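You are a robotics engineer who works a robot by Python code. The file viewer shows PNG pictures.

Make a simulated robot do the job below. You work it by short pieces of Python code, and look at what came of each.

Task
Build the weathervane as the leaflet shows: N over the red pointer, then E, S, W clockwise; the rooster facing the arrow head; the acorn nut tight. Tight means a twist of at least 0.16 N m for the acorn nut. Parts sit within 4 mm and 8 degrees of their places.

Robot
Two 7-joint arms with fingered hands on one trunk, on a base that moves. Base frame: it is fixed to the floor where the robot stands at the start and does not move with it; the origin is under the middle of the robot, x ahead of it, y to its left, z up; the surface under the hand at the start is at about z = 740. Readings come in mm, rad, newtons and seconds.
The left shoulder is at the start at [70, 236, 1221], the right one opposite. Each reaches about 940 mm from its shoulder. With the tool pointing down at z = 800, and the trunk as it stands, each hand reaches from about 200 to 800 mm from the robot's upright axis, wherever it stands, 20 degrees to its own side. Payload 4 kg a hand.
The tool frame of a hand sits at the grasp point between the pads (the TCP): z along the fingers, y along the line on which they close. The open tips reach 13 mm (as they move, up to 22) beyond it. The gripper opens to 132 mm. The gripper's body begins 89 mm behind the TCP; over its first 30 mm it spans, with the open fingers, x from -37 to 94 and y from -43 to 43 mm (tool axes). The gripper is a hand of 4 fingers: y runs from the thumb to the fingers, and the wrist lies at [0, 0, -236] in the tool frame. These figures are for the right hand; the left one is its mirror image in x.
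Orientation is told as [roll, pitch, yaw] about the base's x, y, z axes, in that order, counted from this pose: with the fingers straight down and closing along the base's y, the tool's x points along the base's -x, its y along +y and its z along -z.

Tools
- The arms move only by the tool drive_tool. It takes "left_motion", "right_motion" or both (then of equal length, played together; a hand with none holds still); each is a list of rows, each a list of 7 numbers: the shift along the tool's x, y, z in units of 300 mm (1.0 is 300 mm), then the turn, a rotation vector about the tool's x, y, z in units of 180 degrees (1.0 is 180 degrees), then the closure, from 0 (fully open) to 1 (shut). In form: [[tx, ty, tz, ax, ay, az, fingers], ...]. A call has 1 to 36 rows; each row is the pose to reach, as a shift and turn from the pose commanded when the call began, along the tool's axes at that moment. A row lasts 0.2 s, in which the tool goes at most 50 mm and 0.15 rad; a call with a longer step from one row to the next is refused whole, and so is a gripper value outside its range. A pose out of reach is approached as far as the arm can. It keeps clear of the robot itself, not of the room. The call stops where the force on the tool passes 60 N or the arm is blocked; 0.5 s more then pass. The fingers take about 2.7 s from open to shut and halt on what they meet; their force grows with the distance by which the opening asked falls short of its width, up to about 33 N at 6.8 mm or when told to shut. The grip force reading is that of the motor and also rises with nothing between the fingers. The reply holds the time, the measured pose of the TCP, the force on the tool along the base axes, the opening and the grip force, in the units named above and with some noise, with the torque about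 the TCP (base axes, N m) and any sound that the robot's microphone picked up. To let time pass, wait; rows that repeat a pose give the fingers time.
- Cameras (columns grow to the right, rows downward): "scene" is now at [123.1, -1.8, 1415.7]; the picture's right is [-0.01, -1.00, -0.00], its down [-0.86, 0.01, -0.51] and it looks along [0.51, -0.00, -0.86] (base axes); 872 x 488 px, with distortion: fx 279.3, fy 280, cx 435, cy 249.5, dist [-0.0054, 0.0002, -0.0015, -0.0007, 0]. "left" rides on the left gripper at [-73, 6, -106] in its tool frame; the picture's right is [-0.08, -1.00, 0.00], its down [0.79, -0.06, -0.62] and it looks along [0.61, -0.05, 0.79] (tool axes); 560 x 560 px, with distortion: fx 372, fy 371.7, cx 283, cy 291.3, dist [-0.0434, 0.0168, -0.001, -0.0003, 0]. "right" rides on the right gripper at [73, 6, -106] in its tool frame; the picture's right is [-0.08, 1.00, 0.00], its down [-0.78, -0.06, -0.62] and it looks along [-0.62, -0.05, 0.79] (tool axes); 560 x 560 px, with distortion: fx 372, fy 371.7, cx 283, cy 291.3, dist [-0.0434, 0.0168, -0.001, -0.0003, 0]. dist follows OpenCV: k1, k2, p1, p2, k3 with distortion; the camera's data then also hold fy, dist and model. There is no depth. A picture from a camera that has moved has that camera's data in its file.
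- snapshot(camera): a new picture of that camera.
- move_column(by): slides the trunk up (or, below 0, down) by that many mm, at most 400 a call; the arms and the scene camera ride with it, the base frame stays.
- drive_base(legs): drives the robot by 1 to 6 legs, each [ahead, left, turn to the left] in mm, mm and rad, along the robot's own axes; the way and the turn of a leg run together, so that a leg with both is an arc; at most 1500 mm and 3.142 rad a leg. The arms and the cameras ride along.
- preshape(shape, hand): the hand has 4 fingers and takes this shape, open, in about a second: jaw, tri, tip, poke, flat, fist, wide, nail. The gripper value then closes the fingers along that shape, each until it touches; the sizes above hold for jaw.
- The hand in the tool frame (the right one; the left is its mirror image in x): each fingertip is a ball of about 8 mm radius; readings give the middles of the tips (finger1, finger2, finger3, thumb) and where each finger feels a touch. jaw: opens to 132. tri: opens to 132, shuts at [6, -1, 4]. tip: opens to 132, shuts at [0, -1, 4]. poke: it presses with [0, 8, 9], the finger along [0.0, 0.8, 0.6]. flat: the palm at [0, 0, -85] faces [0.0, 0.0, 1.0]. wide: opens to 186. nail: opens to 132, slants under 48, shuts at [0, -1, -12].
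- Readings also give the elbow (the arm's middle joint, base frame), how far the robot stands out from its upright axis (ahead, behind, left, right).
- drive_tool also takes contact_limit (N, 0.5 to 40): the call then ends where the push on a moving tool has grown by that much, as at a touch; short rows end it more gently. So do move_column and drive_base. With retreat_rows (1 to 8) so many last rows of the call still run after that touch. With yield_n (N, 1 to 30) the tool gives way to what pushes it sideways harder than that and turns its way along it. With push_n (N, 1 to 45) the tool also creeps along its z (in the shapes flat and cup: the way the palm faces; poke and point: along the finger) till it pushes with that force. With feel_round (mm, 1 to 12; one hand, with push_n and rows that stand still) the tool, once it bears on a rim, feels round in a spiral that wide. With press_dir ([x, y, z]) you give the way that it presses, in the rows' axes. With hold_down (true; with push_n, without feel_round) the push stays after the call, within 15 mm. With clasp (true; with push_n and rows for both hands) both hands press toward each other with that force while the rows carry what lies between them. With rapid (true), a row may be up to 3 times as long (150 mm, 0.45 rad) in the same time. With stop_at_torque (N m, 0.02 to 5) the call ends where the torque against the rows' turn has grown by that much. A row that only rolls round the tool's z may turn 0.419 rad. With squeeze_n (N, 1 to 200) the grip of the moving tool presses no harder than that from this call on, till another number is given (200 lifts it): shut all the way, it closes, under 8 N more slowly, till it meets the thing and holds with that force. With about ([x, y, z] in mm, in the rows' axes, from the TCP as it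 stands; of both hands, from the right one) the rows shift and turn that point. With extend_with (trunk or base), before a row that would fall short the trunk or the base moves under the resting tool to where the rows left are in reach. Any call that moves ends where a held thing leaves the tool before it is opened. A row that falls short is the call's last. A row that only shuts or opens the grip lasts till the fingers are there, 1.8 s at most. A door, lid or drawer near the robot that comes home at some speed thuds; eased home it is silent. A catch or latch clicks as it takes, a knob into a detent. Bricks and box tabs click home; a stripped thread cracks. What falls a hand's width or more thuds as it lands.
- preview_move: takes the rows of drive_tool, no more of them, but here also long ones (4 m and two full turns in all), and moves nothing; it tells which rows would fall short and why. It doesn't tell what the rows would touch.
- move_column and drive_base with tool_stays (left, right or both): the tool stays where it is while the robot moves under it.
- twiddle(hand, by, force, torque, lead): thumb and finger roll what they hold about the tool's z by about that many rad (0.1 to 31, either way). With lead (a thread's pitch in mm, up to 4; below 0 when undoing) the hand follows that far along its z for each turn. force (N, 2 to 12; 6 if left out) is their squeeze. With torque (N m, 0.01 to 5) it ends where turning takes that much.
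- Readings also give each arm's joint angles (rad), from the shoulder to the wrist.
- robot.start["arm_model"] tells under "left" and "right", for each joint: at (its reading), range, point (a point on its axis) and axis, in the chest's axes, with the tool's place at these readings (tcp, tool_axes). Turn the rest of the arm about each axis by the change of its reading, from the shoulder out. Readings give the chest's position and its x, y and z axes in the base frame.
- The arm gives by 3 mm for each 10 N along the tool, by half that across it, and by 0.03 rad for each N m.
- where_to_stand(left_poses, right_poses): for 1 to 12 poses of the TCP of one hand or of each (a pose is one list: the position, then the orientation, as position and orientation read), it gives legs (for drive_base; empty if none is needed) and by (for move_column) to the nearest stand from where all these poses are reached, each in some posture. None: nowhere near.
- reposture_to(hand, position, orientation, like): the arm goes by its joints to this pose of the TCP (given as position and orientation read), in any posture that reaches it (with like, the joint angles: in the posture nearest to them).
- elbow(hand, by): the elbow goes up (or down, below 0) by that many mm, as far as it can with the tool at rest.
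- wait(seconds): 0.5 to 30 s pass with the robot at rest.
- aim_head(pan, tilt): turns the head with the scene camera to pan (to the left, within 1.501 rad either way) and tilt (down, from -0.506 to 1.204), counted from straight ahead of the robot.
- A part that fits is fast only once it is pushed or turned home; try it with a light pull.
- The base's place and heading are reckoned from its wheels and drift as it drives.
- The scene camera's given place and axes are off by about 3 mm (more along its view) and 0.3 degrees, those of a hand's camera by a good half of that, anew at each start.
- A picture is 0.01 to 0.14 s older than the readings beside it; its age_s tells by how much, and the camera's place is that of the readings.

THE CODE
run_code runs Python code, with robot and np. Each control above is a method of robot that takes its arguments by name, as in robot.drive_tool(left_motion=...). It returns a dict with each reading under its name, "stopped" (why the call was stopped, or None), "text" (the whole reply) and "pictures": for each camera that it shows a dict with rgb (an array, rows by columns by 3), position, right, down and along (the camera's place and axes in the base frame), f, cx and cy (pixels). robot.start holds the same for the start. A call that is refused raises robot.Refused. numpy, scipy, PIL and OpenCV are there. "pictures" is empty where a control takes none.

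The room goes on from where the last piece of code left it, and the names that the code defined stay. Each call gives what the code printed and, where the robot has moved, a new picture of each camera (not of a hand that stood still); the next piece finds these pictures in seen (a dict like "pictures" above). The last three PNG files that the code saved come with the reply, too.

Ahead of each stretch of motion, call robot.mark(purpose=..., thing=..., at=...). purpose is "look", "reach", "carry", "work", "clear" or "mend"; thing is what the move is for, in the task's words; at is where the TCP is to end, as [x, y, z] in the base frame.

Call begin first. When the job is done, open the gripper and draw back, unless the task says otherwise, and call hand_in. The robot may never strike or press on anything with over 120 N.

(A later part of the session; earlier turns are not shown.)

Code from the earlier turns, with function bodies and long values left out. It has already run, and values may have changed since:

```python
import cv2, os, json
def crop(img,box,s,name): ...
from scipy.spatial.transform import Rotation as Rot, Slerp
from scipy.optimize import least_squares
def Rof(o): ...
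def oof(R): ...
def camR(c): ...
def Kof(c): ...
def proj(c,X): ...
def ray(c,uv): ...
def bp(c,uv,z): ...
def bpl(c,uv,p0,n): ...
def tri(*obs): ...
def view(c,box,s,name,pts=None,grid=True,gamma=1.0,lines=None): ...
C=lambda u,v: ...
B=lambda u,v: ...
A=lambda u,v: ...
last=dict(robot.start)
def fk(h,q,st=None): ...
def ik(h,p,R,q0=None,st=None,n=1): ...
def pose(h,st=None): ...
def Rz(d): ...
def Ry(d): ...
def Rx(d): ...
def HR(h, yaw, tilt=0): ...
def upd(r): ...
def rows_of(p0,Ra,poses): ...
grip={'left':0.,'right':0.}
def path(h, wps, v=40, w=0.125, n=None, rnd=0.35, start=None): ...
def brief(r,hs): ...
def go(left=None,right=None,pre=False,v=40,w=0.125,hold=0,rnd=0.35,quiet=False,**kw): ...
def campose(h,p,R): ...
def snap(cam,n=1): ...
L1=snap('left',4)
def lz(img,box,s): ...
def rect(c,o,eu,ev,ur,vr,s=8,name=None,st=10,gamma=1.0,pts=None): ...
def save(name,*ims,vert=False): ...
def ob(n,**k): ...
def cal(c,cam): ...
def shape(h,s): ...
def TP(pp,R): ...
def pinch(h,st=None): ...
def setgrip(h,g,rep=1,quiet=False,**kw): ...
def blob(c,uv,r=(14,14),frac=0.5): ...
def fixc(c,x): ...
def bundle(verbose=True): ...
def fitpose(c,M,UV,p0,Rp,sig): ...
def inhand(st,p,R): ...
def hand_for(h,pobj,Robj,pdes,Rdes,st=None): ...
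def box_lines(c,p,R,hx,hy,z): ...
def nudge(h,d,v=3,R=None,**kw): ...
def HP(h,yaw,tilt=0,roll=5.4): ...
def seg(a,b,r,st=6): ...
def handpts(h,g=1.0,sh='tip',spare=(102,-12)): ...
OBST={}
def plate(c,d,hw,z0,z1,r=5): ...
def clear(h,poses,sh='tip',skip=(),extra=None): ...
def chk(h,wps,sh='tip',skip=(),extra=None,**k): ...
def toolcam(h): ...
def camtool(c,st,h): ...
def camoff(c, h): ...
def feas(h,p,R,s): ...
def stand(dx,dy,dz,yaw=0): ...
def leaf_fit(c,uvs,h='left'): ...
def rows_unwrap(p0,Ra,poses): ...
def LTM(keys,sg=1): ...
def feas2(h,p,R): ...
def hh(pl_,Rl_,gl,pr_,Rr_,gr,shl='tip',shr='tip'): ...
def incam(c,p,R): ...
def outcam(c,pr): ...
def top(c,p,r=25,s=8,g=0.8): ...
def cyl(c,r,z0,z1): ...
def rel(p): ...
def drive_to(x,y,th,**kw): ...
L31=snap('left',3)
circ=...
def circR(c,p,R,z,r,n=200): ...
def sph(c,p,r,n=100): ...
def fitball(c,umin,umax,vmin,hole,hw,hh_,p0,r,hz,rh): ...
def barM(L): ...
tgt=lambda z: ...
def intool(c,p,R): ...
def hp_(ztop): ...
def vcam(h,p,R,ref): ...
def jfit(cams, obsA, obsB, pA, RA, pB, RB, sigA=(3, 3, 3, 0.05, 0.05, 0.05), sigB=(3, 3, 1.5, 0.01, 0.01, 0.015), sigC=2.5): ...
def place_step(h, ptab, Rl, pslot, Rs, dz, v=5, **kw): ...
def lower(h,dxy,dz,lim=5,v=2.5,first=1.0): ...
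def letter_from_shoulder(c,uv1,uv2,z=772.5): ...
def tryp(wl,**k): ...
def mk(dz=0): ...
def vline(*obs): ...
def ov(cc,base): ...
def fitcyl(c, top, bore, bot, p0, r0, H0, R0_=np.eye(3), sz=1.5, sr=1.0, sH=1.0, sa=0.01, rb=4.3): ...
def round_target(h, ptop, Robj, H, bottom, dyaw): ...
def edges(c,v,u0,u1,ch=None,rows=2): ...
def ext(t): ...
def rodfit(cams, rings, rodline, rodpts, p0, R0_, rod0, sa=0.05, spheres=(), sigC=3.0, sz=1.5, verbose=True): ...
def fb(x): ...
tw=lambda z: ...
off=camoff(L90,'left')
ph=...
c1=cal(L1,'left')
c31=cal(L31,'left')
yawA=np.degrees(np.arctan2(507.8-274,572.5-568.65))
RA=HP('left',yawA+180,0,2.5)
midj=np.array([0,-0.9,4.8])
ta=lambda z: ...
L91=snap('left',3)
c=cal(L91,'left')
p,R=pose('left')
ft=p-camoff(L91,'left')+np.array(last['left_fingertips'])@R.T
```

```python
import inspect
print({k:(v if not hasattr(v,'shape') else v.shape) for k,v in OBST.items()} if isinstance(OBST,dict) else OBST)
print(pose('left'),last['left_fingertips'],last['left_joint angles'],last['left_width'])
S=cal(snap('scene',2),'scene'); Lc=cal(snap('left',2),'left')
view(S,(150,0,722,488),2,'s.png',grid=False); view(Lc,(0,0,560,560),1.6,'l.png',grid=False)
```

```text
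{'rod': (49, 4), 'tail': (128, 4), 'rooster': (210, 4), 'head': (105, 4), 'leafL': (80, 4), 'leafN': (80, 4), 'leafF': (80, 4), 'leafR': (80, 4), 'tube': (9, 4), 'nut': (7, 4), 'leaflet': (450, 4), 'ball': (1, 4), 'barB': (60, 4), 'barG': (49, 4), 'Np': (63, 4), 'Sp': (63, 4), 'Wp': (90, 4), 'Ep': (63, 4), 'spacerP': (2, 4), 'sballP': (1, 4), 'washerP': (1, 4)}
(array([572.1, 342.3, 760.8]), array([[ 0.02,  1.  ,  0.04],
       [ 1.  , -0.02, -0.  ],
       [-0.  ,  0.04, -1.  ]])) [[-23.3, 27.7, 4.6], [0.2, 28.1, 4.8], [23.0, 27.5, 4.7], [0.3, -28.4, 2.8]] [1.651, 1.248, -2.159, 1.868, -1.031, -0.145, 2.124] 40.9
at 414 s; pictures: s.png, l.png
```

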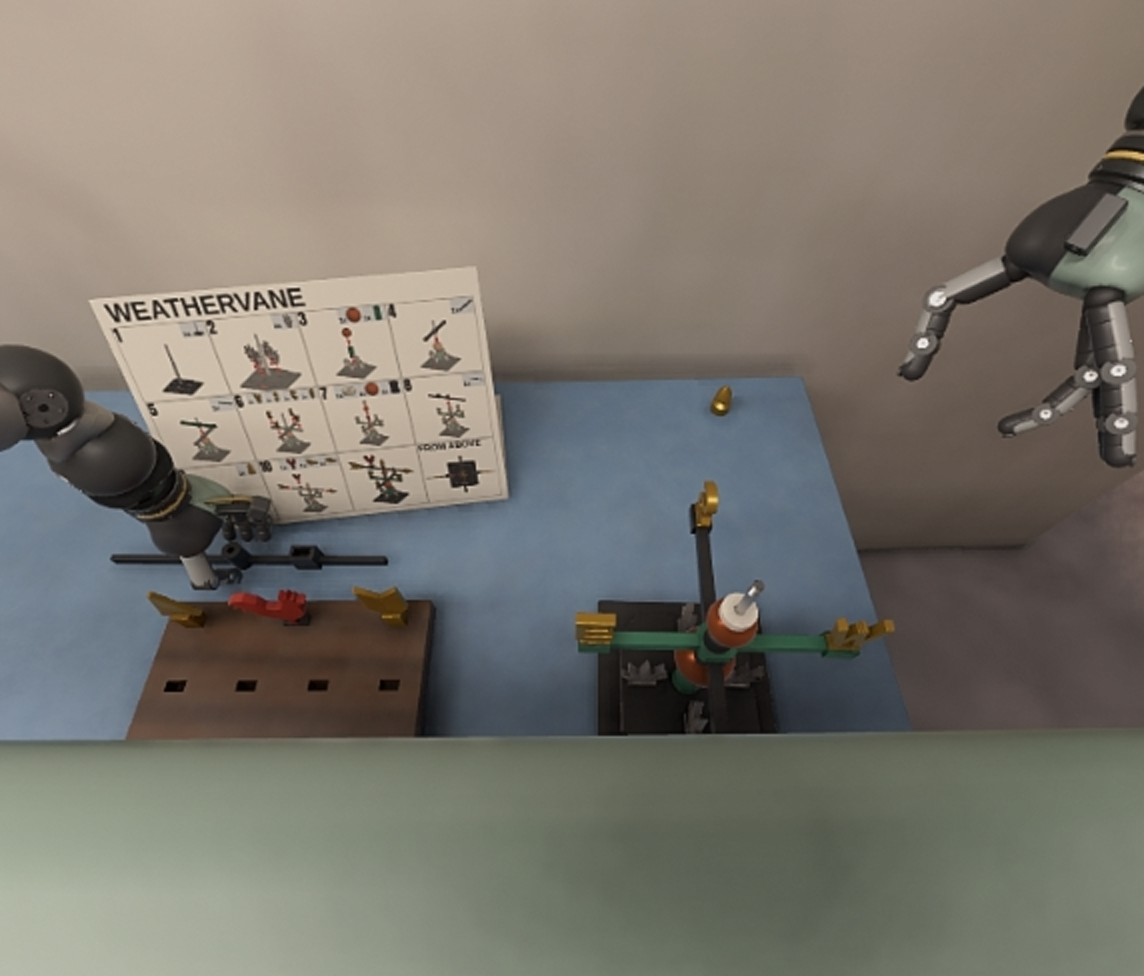

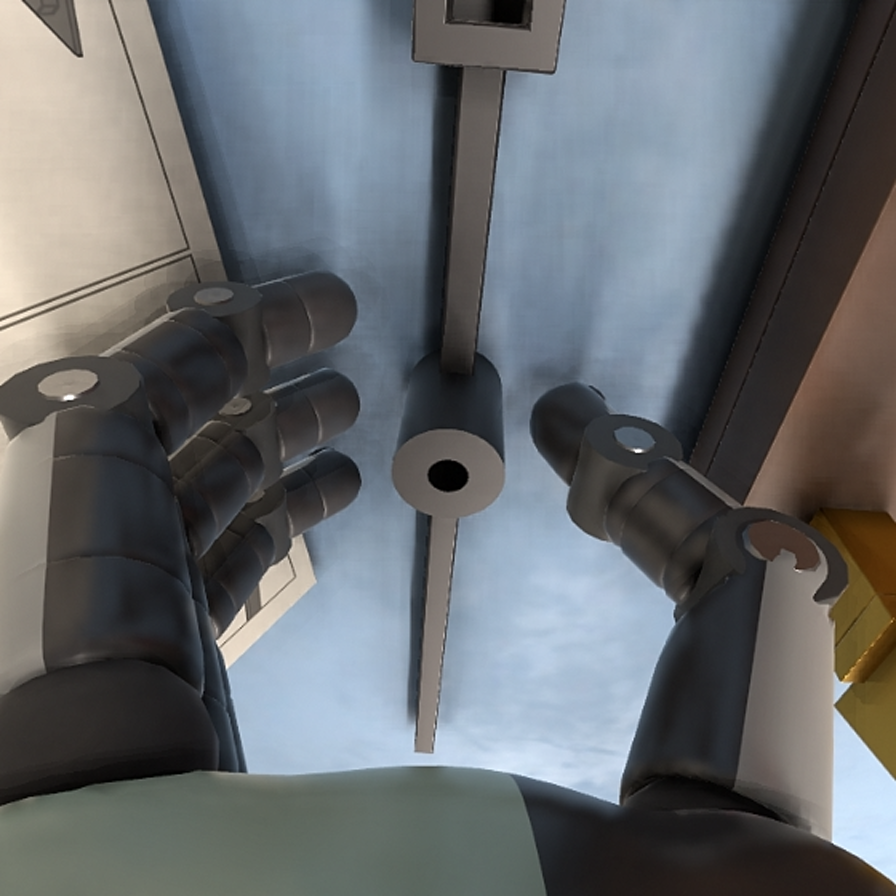

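```python
robot.mark(purpose='reach',thing='arrow shaft',at=[571.3,342.8,754.8])
p,R=pose('left')
r=go(left=[(np.array([571.3,342.8,754.6]),R,0.71)],v=2.5,contact_limit=2.5)
print(last['left_fingertips'])
```

```text
left p [571.6 343.6 755.9] o [  2.64  -0.11 -91.27] F [-0.2, -0.2, 0.2] T [0.01, 0.01, 0.01] w 40.5 g 0.1 q [ 1.64  1.25 -2.16  1.86 -1.01 -0.15  2.11]
  | left joints allow a turn about the tool's z of: [5.061, -0.873]
[[-23.3, 27.7, 4.6], [0.2, 28.1, 4.8], [23.0, 27.5, 4.7], [0.3, -28.4, 2.8]]
at 415 s; pictures: scene, left
```

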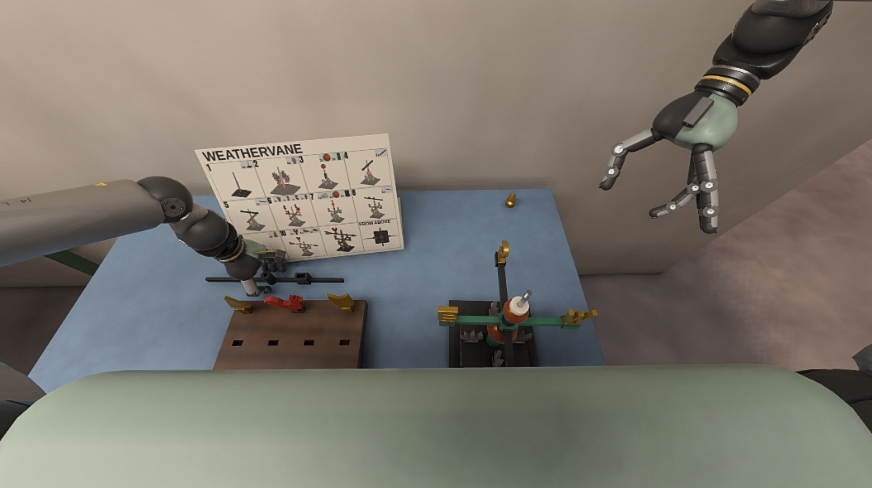

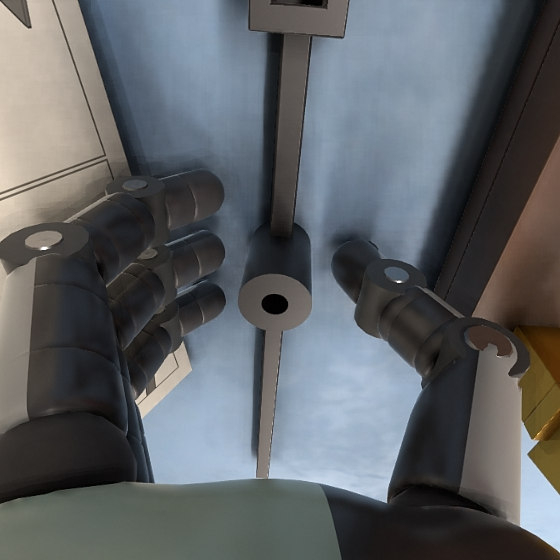

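```python
L92=cal(snap('left',2),'left')
p,R=pose('left')
rows=rows_of(p,R,[(p+[0,0,-0.8],R,0.72),(p+[0,0,-0.8],R,1.0),(p+[0,0,-0.8],R,1.0),(p+[0,0,-0.8],R,1.0)])
r=upd(robot.drive_tool(left_motion=rows,squeeze_n=24)); grip['left']=1.0; brief(r,['left']); print(r['left_fingertips'])
L93=cal(snap('left',3),'left')
view(L93,(140,130,420,410),3.5,'l.png',gamma=0.7)
```

```text
left p [571.3 343.9 755.6] o [  2.64  -0.11 -91.27] F [-1.0, 0.0, 0.4] T [-0.02, 0.02, 0.0] w 14.5 g 24.1 q [ 1.64  1.25 -2.16  1.86 -1.01 -0.15  2.11]
  | left_touch: [[-22.9, 1.8, 5.1], -, [23.3, 2.3, 5.1], [-0.4, -13.5, 4.8]]
  | left joints allow a turn about the tool's z of: [5.061, -0.873]
[[-22.4, 9.0, 6.2], [-0.2, 17.9, 5.6], [22.6, 8.1, 5.0], [-0.4, -20.8, 3.2]]
at 417 s; pictures: scene, left, l.png
```

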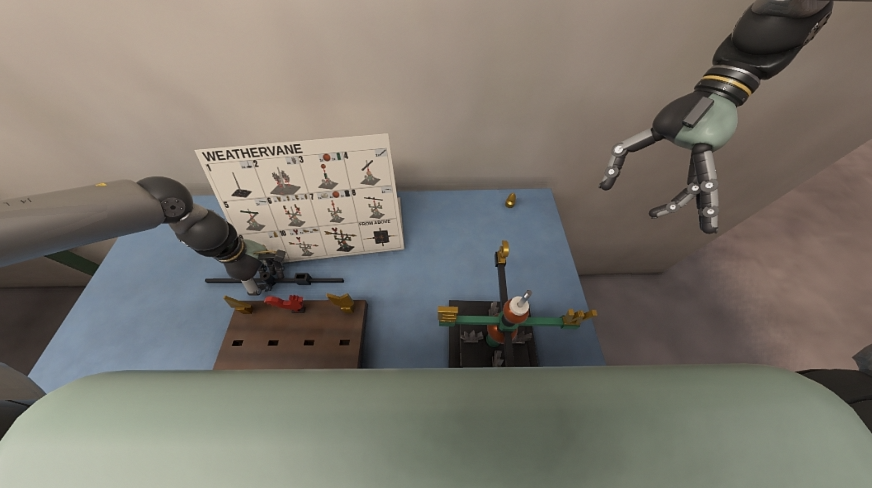

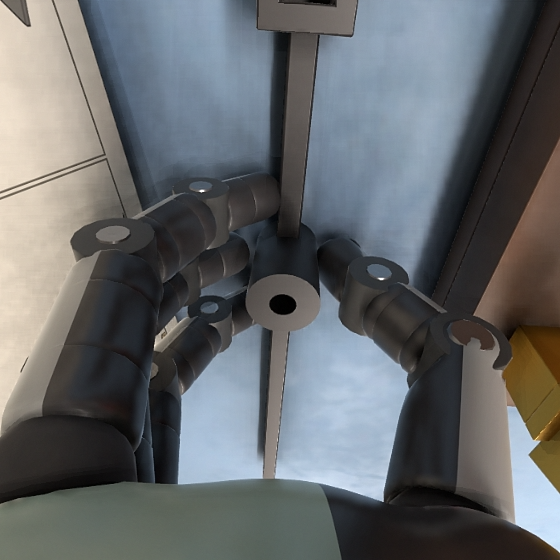

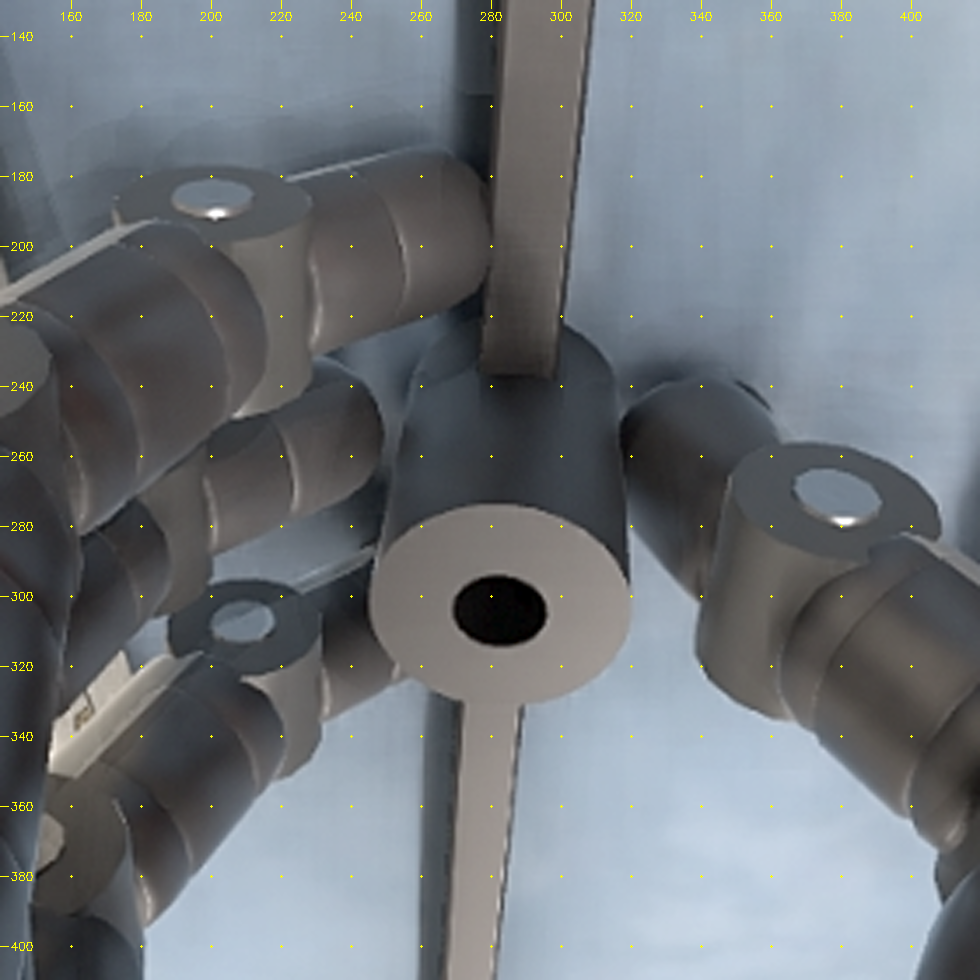

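```python
p,R=pose('left')
pA0,RA0,rA,HA=fitcyl(L93,(245.3,319.8,273.8,331.3),(282.5,304.2),(257.5,316,None),np.array([569,342.8,777.8]),11.75,38,sz=1.0)
print('hub in tool',R.T@(pA0-p))
AX=np.array([[x,-2,8,8] for x in np.arange(-189,166,12)]+[[-87,-2,-2,20]],float)
w1=[(p+[0,0,25],R,1.),(np.array([566,318,850.]),HP('left',266,0,2.6),1.),(np.array([535,190,930.]),HP('left',225,0,2.6),1.),(np.array([515,95,985.]),HP('left',165,0,2.6),1.)]
w2=[(np.array([450,-90,1075.]),HP('left',100,0,2.6),1.),(np.array([407,-212,1080.]),HP('left',88,0,2.6),1.)]
chk('left',w1+w2,'jaw',skip=('spacerP','sballP','washerP','leafL','leafN','leafF','leafR'),extra=AX)
tryp(w1); print(len(path('left',w1,28,0.1)))
print(feas('left',*w1[-1][:2],last),feas('left',*w2[0][:2],last),feas('left',*w2[1][:2],last))
```

```text
top [568.96 343.22 777.94] r,H [11.6  38.38] axis [-0. -0.  1.] res [ 0.1 -0.1  0.1 -0.  -0.  -0.1 -0.2  0.2]
hub in tool [ -0.77  -1.29 -22.43]
clear {'table': (2, 0), 'rod': (3, 95), 'tail': (-1, 17), 'head': (18, 3)}
every row is in reach
23
0.13(j4) 0.29(j4) 0.27(j2)
at 417 s; pictures: scene
```

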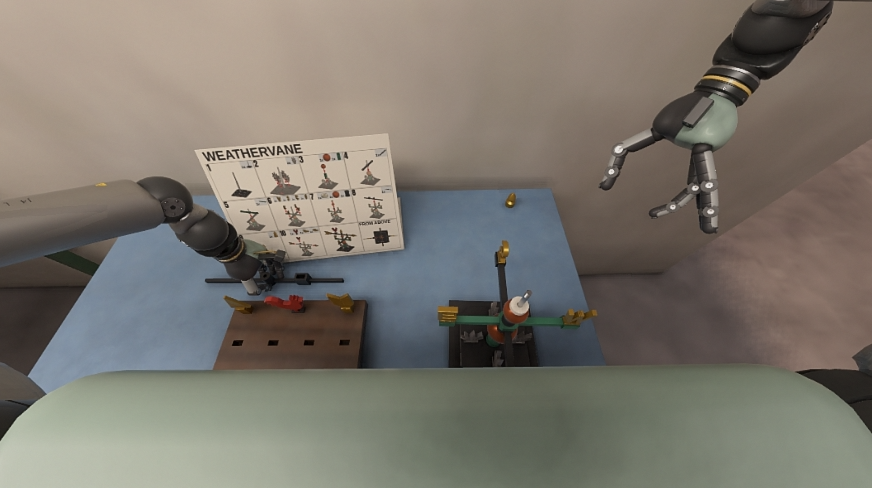

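```python
w1=[(p+[0,-2,45],R,1.),(np.array([568,300,900.]),HP('left',265,0,2.6),1.),(np.array([548,190,950.]),HP('left',225,0,2.6),1.),(np.array([525,80,1000.]),HP('left',165,0,2.6),1.)]
w2=[(np.array([455,-90,1088.]),HP('left',102,0,2.6),1.),(np.array([407,-212,1084.]),HP('left',88,0,2.6),1.)]
chk('left',w1+w2,'jaw',skip=('spacerP','sballP','washerP','leafL','leafN','leafF','leafR'),extra=AX)
tryp(w1)
robot.mark(purpose='carry',thing='arrow shaft',at=[407,-212,1013])
r=go(left=w1[:1],v=14)
print(r['left_fingertips'])
L94=cal(snap('left',3),'left')
view(L94,(140,130,420,410),3.5,'l.png',gamma=0.7)
```

```text
clear {'table': (2, 0), 'rod': (8, 101), 'head': (19, 4)}
every row is in reach
left p [573.1 343.1 799.4] o [  2.64   0.   -91.27] F [-0.2, -0.2, -1.9] T [0.06, -0.02, -0.06] w 15.0 g 24.4 q [ 1.72  1.3  -2.1   1.93 -1.15 -0.12  2.14]
  | left_touch: [[-23.2, 2.4, 5.9], [-0.5, 9.8, 3.8], [22.7, 2.6, 4.9], [0.3, -12.6, 2.3]]
  | left joints allow a turn about the tool's z of: [5.236, -0.873]
[[-22.4, 9.0, 6.2], [-0.7, 15.9, 3.9], [22.6, 8.1, 5.0], [-0.2, -19.2, 3.3]]
at 419 s; pictures: scene, left, l.png
```

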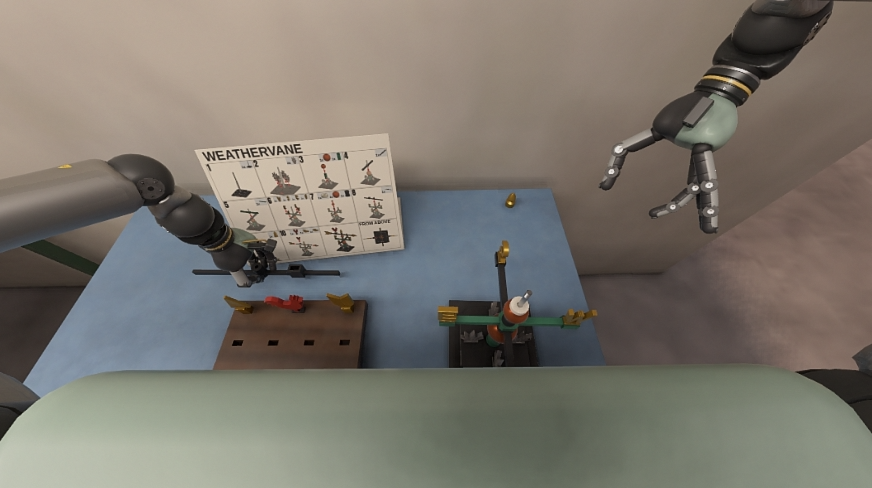

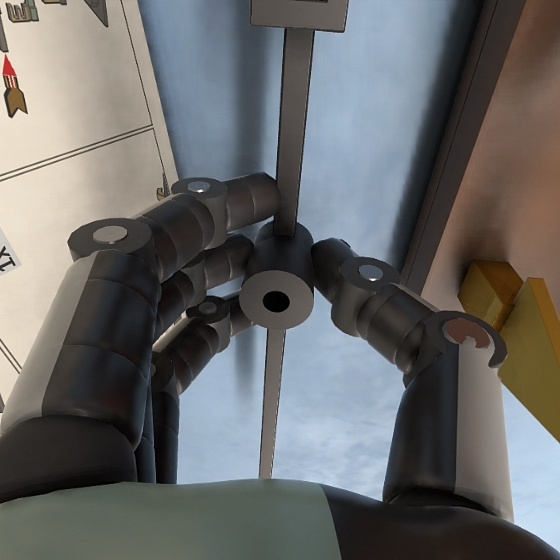

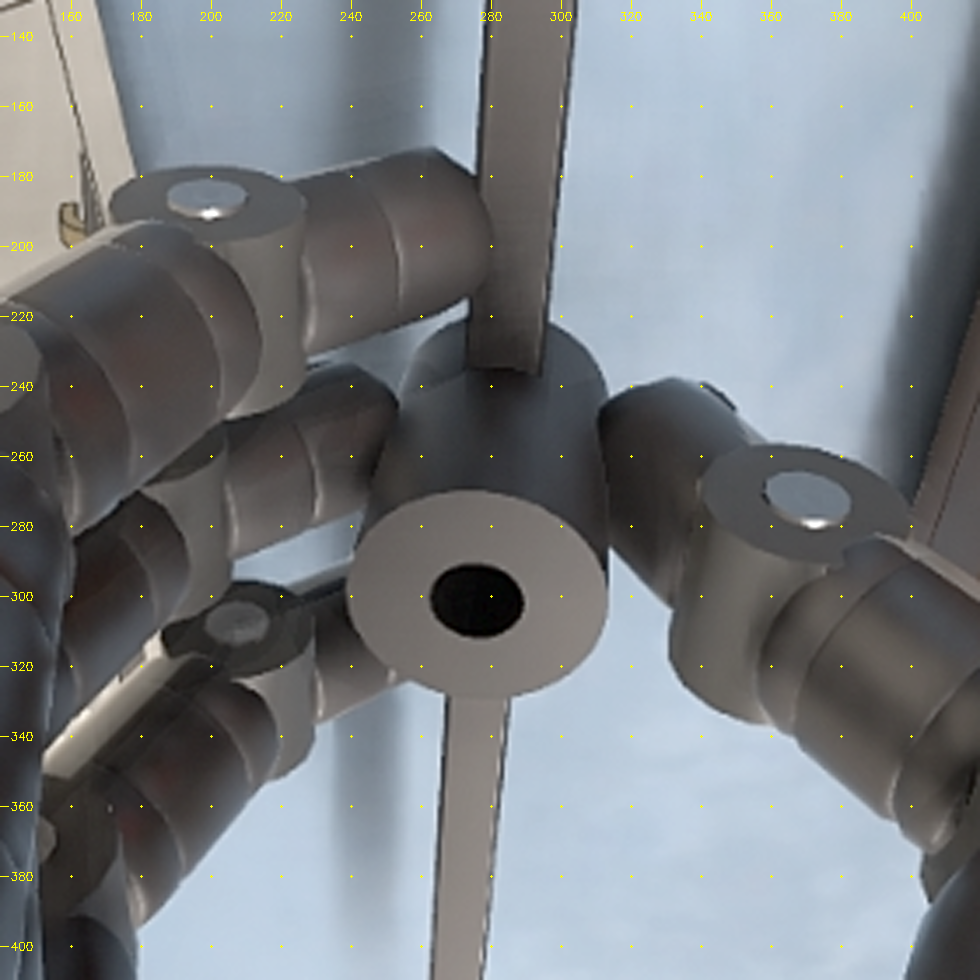

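```python
p,R=pose('left')
pA1,RA1,_,_=fitcyl(L94,(239,313.5,270,328.8),(276,301.3),(257.3,313.6,None),p+R@np.array([-1.5,0,-22.4]),11.6,38.4,sr=0.05,sH=0.1,sa=0.05,sz=2)
print('hub in tool',R.T@(pA1-p), np.degrees(RA1[:2,2]))
r=go(left=w1[1:],v=28,w=0.1)
print(r['left_fingertips'])
```

```text
top [571.82 340.86 820.74] r,H [11.58 38.42] axis [ 0.04 -0.04  1.  ] res [ 0.5 -0.6  0.1  0.3  0.1 -0.3 -0.9  0.8]
hub in tool [ -2.27  -0.25 -21.37] [ 2.09 -2.18]
left p [525.3  78.5 998. ] o [  2.58  -0.52 165.3 ] F [0.7, -0.2, -1.8] T [-0.02, -0.03, 0.02] w 13.6 g 23.6 q [ 2.18  0.73 -1.94  2.35 -1.24  0.37  1.35]
  | left_touch: [[-26.3, 4.1, 13.3], [0.3, 12.2, 4.0], [23.3, 2.7, 4.7], [-0.3, -11.7, 3.1]]
  | left joints allow a turn about the tool's z of: [4.363, -1.571]
[[-22.9, 6.4, 4.7], [-0.5, 16.6, 5.0], [22.5, 7.3, 4.6], [0.2, -17.4, 2.1]]
at 425 s; pictures: scene, left
```

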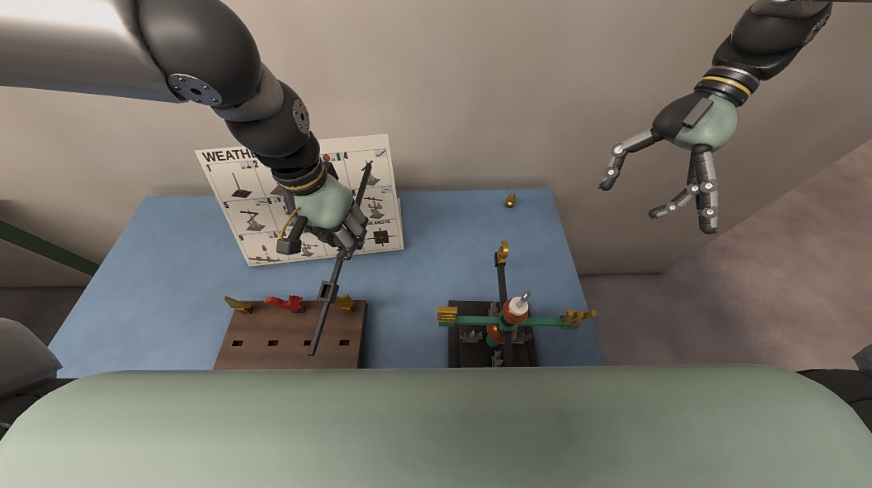

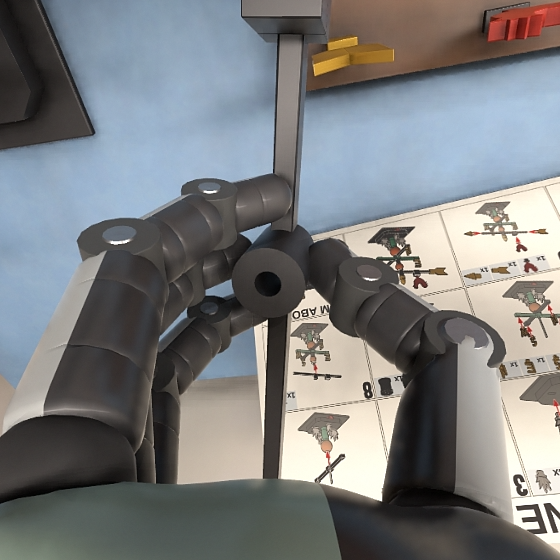

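```python
L95=cal(snap('left',2),'left'); S95=cal(snap('scene',2),'scene')
print(last['left_fingertips'],last.get('left_touch'),last['clock'])
view(L95,(180,150,380,350),5,'l.png',gamma=0.6)
view(L95,(200,0,360,120),5,'l2.png',gamma=0.6)
view(S95,(270,140,410,370),4.4,'s.png',gamma=0.7)
```

```text
[[-22.9, 6.4, 4.7], [-0.5, 16.6, 5.0], [22.5, 7.3, 4.6], [0.2, -17.4, 2.1]] [[-26.3, 4.1, 13.3], [0.3, 12.2, 4.0], [23.3, 2.7, 4.7], [-0.3, -11.7, 3.1]] 424.6
at 425 s; pictures: l.png, l2.png, s.png
```

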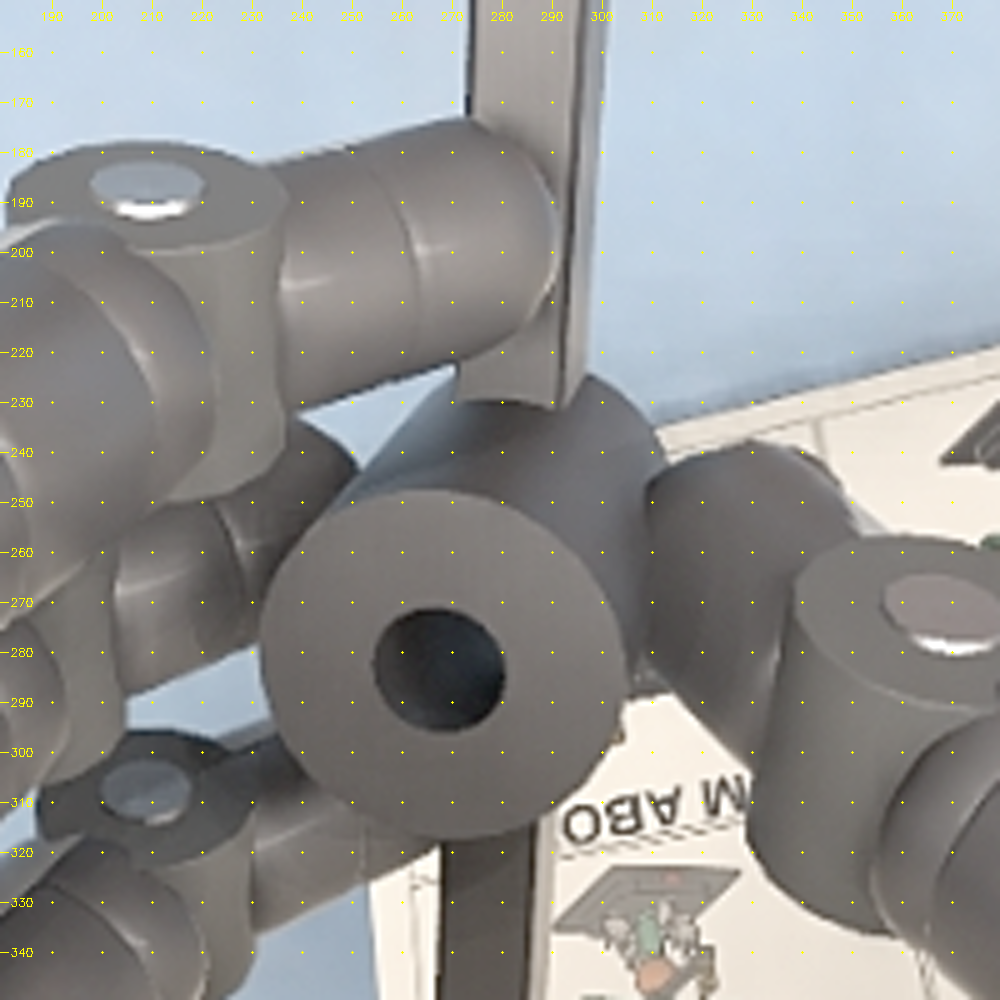

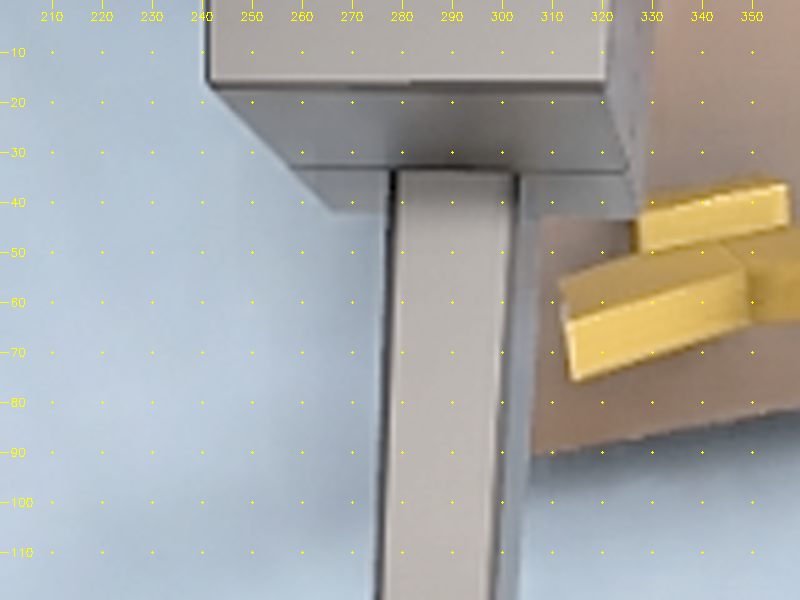

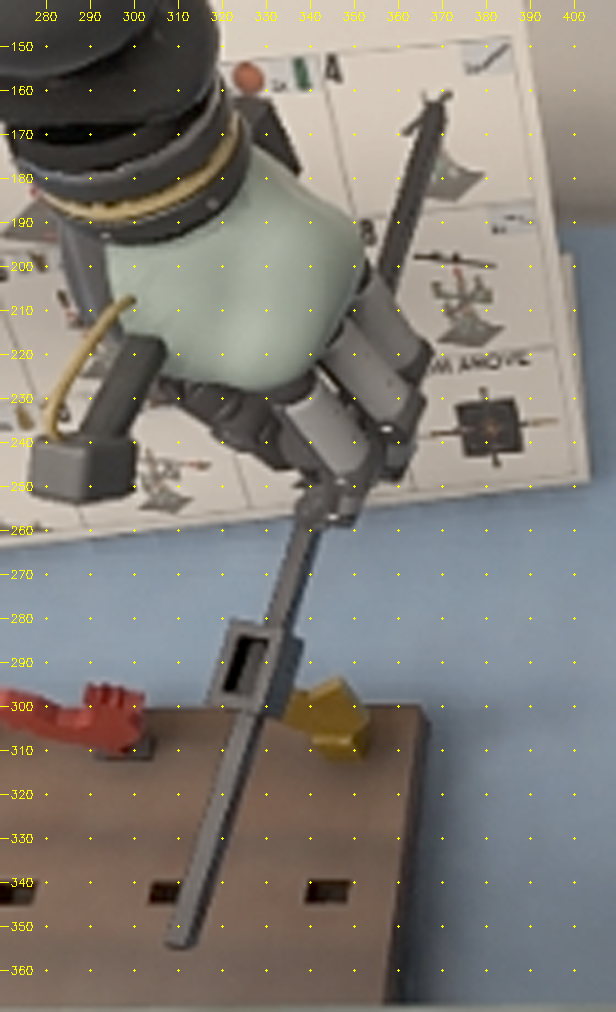

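```python
view(L93,(220,0,380,120),5,'l2.png',gamma=0.6)
p,R=pose('left')
# arrow frame: x toward socket, z up, origin hub top; picture-right = thumb side
Rg=Rz(165)
print('thumb side in arrow frame',Rg.T@(R@np.array([0,-1,0])))
ob=[(0,(0,0,0),(267.6,283.5)),(0,(11,-4,-24),(271,229.5)),(0,(11,4,-24),(292,231)),(0,(71.5,-10.5,-7),(242,16.5)),(0,(71.5,10.5,-7),(320.5,16.5)),(0,(71.5,-10.5,-38),(265.5,42)),(0,(71.5,10.5,-38),(327,43)),
    (1,(189,0,-24),(310.3,354)),(1,(-165,0,-24),(368,163)),(1,(87,0,-7),(324.5,290.5))]
def afit(cams,ob,p0,R0_,rings=(),sC=2.5):
    n=len(cams)
    def un(x): return p0+x[:3],R0_@Rot.from_rotvec(x[3:6]).as_matrix(),[np.zeros(3)]+[x[6+3*i:9+3*i] for i in range(n-1)]
    def f(x):
        a,Ra,d=un(x); o=[]
        for i,m,uv in ob: o+=list((proj(cams[i],a+Ra@np.array(m,float)+d[i])[0]-uv)/0.6)
        for i,z,r_,ft in rings:
            e=ext(circR(cams[i],a+d[i],Ra,z,r_)); o+=[(e[k]-v)/0.4 for k,v in ft.items()]
        return np.r_[o,x[:3]/10,x[3:6]/0.5,x[6:]/sC]
    s=least_squares(f,np.zeros(6+3*(n-1))); a,Ra,d=un(s.x)
    print('res',np.round(s.fun[:2*len(ob)].reshape(-1,2)*0.6,1).tolist(),np.round(s.fun[2*len(ob):-6-3*(n-1)]*0.4,1))
    print(a,np.degrees(Rot.from_matrix(Ra).as_euler('xyz')),d[1:]); return a,Ra
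print(ext(circR(L95,p+[0,0,22],np.eye(3),0,11.6)))
pA2,RA2=afit([L95,S95],ob,p+[0,0,22],Rg)
print(R.T@(pA2-p))
```

```text
thumb side in arrow frame [ 0.01 -1.   -0.04]
{'u0': np.float64(240.2065264753382), 'u1': np.float64(312.80719336383464), 'v0': np.float64(273.76475532254676), 'v1': np.float64(330.1757361161864), 'uc': np.float64(276.5068599195864), 'vc': np.float64(301.9702457193666)}
res [[4.2, -41.9], [-0.2, 14.5], [1.6, 11.8], [0.0, 16.8], [-8.6, 19.2], [-12.4, -12.1], [16.2, -9.6], [-9.3, -2.1], [3.3, 4.7], [7.5, -1.0]] []
[526.33  73.79 977.3 ] [-167.69    3.74  168.62] [array([ 1.61, -4.74,  6.21])]
[ 2.38  3.36 20.85]
at 425 s; pictures: l2.png
```

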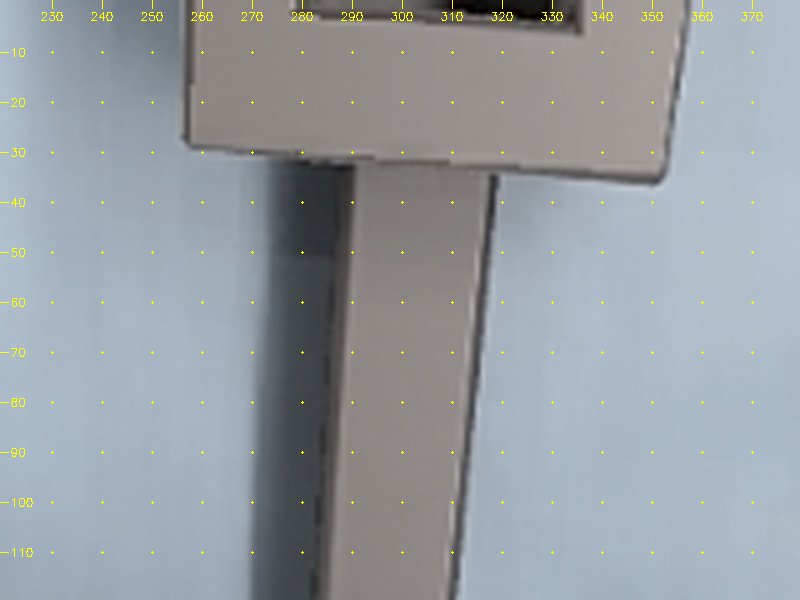

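```python
ob=[(i,(m[0],-m[1],m[2]),uv) for i,m,uv in ob]
pA2,RA2=afit([L95,S95],ob,p+[0,0,22],Rg,rings=[(0,0,11.6,dict(u0=232,u1=304.7,v0=247.7,v1=317))])
print(R.T@(pA2-p))
print([bp(L93,*uv,771) for uv in [(257.3,29),(352,36.5)]])
```

```text
res [[0.1, -0.0], [-0.3, -0.0], [0.6, 0.3], [-1.1, -0.3], [1.1, 0.3], [-0.5, 0.2], [0.5, 0.3], [-0.6, 0.6], [-0.6, 0.1], [1.2, -0.5]] [-0.2  0.  -0.  -0.3]
[ 518.25   76.98 1018.34] [ -7.03  13.73 168.01] [array([1.88, 0.21, 0.33])]
[ -6.62   4.17 -20.12]
Traceback (most recent call last):
  File "code223", line 4, in <module>
    print([bp(L93,*uv,771) for uv in [(257.3,29),(352,36.5)]])
           ~~^^^^^^^^^^^^^
TypeError: bp() takes 3 positional arguments but 4 were given
at 425 s; pictures: none, as the robot has not moved
```

```python
r=upd(robot.wait(seconds=1.0)); print(r['left_fingertips'],r.get('left_touch'),r['left_grip_force'],r['left_contact_force'],r['left_torque'],r['clock'])
L96=cal(snap('left',2),'left')
def track(cA,cB,uv,h=9,s=14):
    a=cv2.cvtColor(cA['rgb'],cv2.COLOR_RGB2GRAY).astype(np.float32); b=cv2.cvtColor(cB['rgb'],cv2.COLOR_RGB2GRAY).astype(np.float32)
    u,v=int(round(uv[0])),int(round(uv[1])); T=a[max(v-h,0):v+h+1,u-h:u+h+1]; v0=max(v-h-s,0); W=b[v0:v+h+s+1,u-h-s:u+h+s+1]
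    m=cv2.matchTemplate(W,T,cv2.TM_CCOEFF_NORMED); j,i=np.unravel_index(m.argmax(),m.shape)
    sub=lambda l,c,r_:0.5*(l-r_)/(l-2*c+r_)
    di=sub(*m[j,i-1:i+2]) if 0<i<m.shape[1]-1 else 0; dj=sub(*m[j-1:j+2,i]) if 0<j<m.shape[0]-1 else 0
    return np.array([i+di-s,j+dj+v0-max(v-h,0)]),m.max()
for uv,h in[((267.6,283.5),18),((242,16.5),8),((320.5,16.5),8),((292,231),7)]: print(uv,track(L95,L96,uv,h))
view(L96,(180,0,380,350),2.8,'l.png',gamma=0.6)
```

```text
[[-22.9, 6.4, 4.7], [-0.5, 16.6, 5.0], [22.5, 7.3, 4.6], [0.2, -17.4, 2.1]] [[-26.2, 3.6, 13.5], [-0.5, 12.0, 4.8], [22.9, 2.0, 4.5], [0.6, -12.8, 3.3]] 24.0 [-0.1, 0.0, -2.4] [-0.03, -0.02, 0.02] 425.6
(267.6, 283.5) (array([ 0.24, -0.01]), np.float32(0.9940521))
(242, 16.5) (array([ 0.41, -0.07]), np.float32(0.89973414))
(320.5, 16.5) (array([ 0.11, -0.01]), np.float32(0.98989516))
(292, 231) (array([ 0.05, -0.08]), np.float32(0.9915937))
at 426 s; pictures: scene, l.png
```

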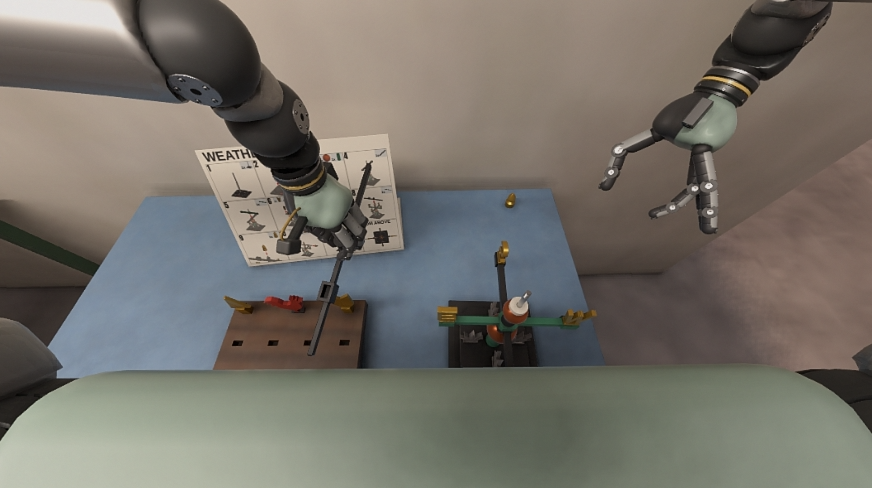

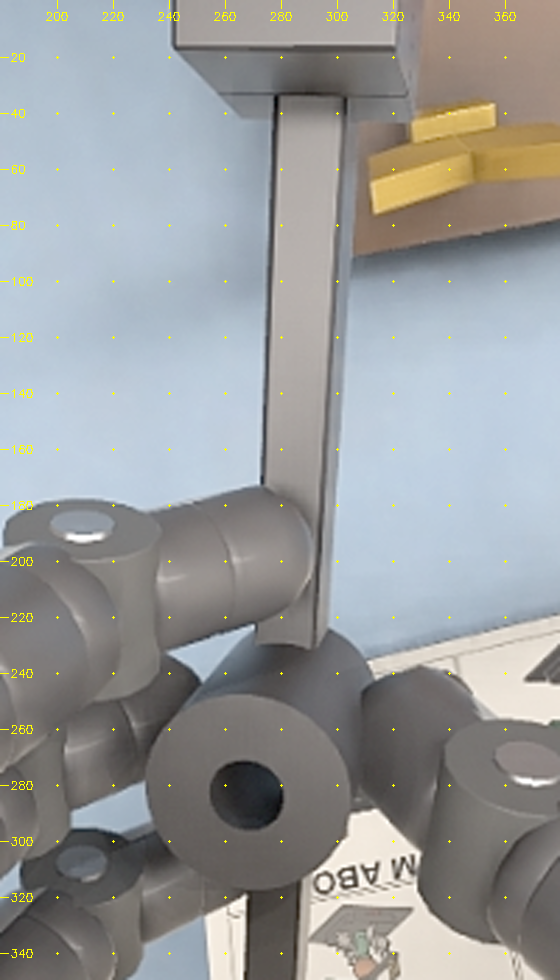

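```python
p,R=pose('left')
AXm=np.array([[x,0,-31,8] for x in np.arange(-165,190,12)]+[[87,0,-22,20],[0,0,-27,12]],float)
AX=np.c_[(pA2+AXm[:,:3]@RA2.T-p)@R,AXm[:,3]]
T=lambda pt,yaw:hand_for('left',pA2,RA2,np.array(pt,float),Rz(yaw))
w2=[(*T([500,0,1075],140),1.),(*T([450,-110,1114],100),1.),(*T([407,-212.5,1105],88),1.)]
chk('left',w2,'jaw',skip=('spacerP','sballP','washerP','leafL','leafN','leafF','leafR'),extra=AX)
tryp(w2,v=24,w=0.08)
for pt in([407,-212.5,1105],[407,-212.5,1036]): print(T(pt,88)[0],np.degrees(oof(T(pt,88)[1])),feas('left',*T(pt,88),last))
ps=path('left',w2,24,0.08); print(len(ps))
pr,Rr=pose('right'); Hr=handpts('right',0.5,'tip'); XR=pr+Hr[:,:3]@Rr.T
print('to right hand',min((np.linalg.norm((a+AX[:,:3]@B.T)[:,None]-XR[None],axis=2)-Hr[:,3]-8).min() for a,B,g in ps),'min x',min((a+AX[:,:3]@B.T)[:,0].min() for a,B,g in ps))
```

```text
clear {'rod': (6, 44)}
left hand would fall short: row 22, 23 (row 22: the arm would meet the robot's body; short by 20.0 mm and 0.035 rad; the last pose is in reach with the trunk moved by -200.0 mm; with extend_with the robot looks for a place from which the rows are in reach)
[ 407.37 -214.06 1083.47] [ 10.47 -13.78  83.45] 0.06(j2)
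[ 407.37 -214.06 1014.47] [ 10.47 -13.78  83.45] 0.01(j2)
23
to right hand 83.88718093480507 min x 348.93183514706334
at 426 s; pictures: scene
```

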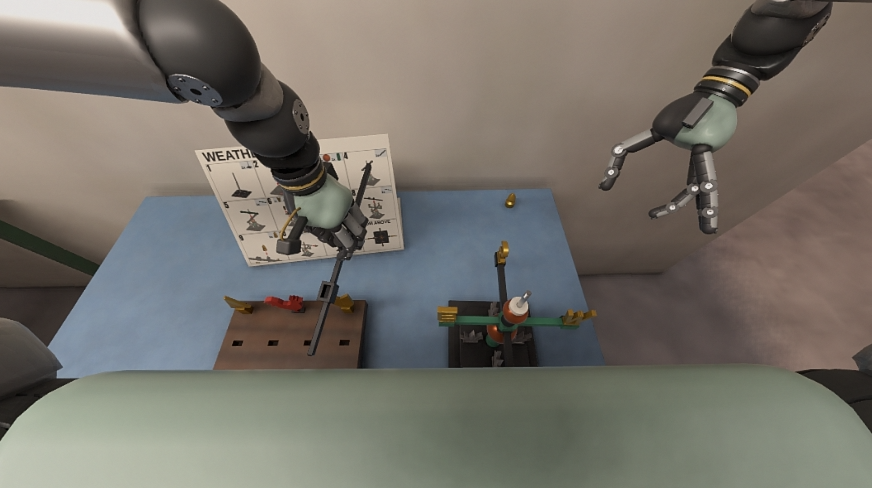

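```python
for yaw in(100,110,118,125):
    w=[(*T([500,0,1075],145),1.),(*T([450,-110,1114],yaw+8),1.),(*T([407,-212.5,1105],yaw),1.),(*T([407,-212.5,1036],yaw),1.)]
    print(yaw,feas('left',*w[2][:2],last),feas('left',*w[3][:2],last)); tryp(w,v=28,w=0.1)
print(last['chest position'],last['trunk travel left (down, up)'],last['stands out'])
for st in[(141.8,-84.2,0,0),(90,-90,0,0),(40,-95,0,0),(-5,-132,0,-3.4),(141.8,-84.2,0,-8),(141.8,-84.2,-60,0)]:
    s=stand(*st); print(st,feas('left',*T([407,-212.5,1105],88),s),feas('left',*T([407,-212.5,1036],88),s))
```

```text
100 0.10(j2) 0.06(j2)
every row is in reach
110 0.14(j2) 0.10(j2)
every row is in reach
118 0.18(j2) 0.14(j2)
every row is in reach
125 0.21(j2) 0.17(j2)
every row is in reach
[145.0, -84.3, 1222.1] [-701.0, 239.0] [580.0, 288.0, 521.0, 565.0]
(141.8, -84.2, 0, 0) 0.06(j2) 0.02(j2)
(90, -90, 0, 0) 0.05(j2) 0.02(j2)
(40, -95, 0, 0) 0.00(j2) 0.00(j2)
(-5, -132, 0, -3.4) 0.13(j2) 0.14(j2)
(141.8, -84.2, 0, -8) 0.19(j2) 0.15(j2)
(141.8, -84.2, -60, 0) 0.09(j2) 0.06(j2)
at 426 s; pictures: scene
```

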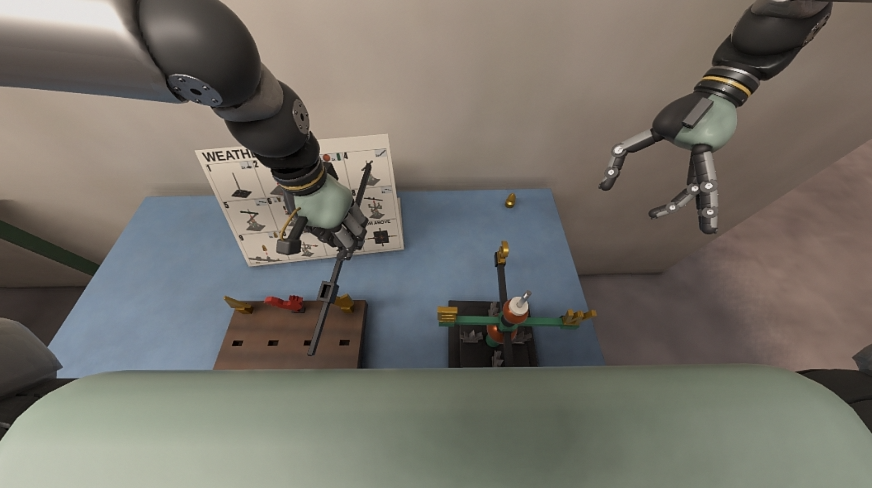

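```python
w2=[(*T([500,0,1075],145),1.),(*T([455,-110,1116],113),1.),(*T([407,-212.5,1108],105),1.)]
chk('left',w2,'jaw',skip=('spacerP','sballP','washerP','leafL','leafN','leafF','leafR'),extra=AX)
ps=path('left',w2,22,0.075); print(len(ps))
dmin=min((np.linalg.norm((a+AX[:,:3]@B.T)[:,None]-XR[None],axis=2)-Hr[:,3]-8).min() for a,B,g in ps); print('to right hand',dmin)
assert dmin>30
r=go(left=w2,v=22,w=0.075,contact_limit=None) if False else go(left=w2,v=22,w=0.075)
print(r['left_fingertips'])
L97=cal(snap('left',3),'left'); R97=cal(snap('right',3),'right')
for uv,h in[((267.6,283.5),18),((242,16.5),8),((320.5,16.5),8),((292,231),7)]: print(uv,track(L95,L97,uv,h))
view(L97,(180,150,380,350),5,'l.png',gamma=0.6); view(R97,(200,210,400,410),5,'r.png',gamma=0.6)
```

```text
clear {'rod': (9, 39)}
21
to right hand 53.166418826441685
left p [ 405.4 -213.9 1085.4] o [ 10.26 -13.64 100.38] F [-1.1, -0.6, -1.4] T [-0.06, -0.01, -0.04] w 14.0 g 23.6 q [ 2.33 -0.27 -1.64  1.7  -1.26  0.96  0.64]
  | left_touch: [[-27.0, 5.1, 13.2], [0.1, 10.4, 3.4], [23.0, 1.7, 4.4], [1.0, -12.0, 3.4]]
  | left joints allow a turn about the tool's z of: [0.175, -2.443]
[[-22.9, 6.4, 4.7], [-0.4, 16.0, 4.3], [22.5, 7.3, 4.6], [-0.2, -17.9, 3.2]]
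(267.6, 283.5) (array([2.12, 0.93]), np.float32(0.97143996))
(242, 16.5) (array([-1.17,  1.09]), np.float32(0.94617295))
(320.5, 16.5) (array([-2.12,  0.04]), np.float32(0.7757991))
(292, 231) (array([-14.  , -12.41]), np.float32(0.642756))
at 431 s; pictures: scene, left, l.png, r.png
```

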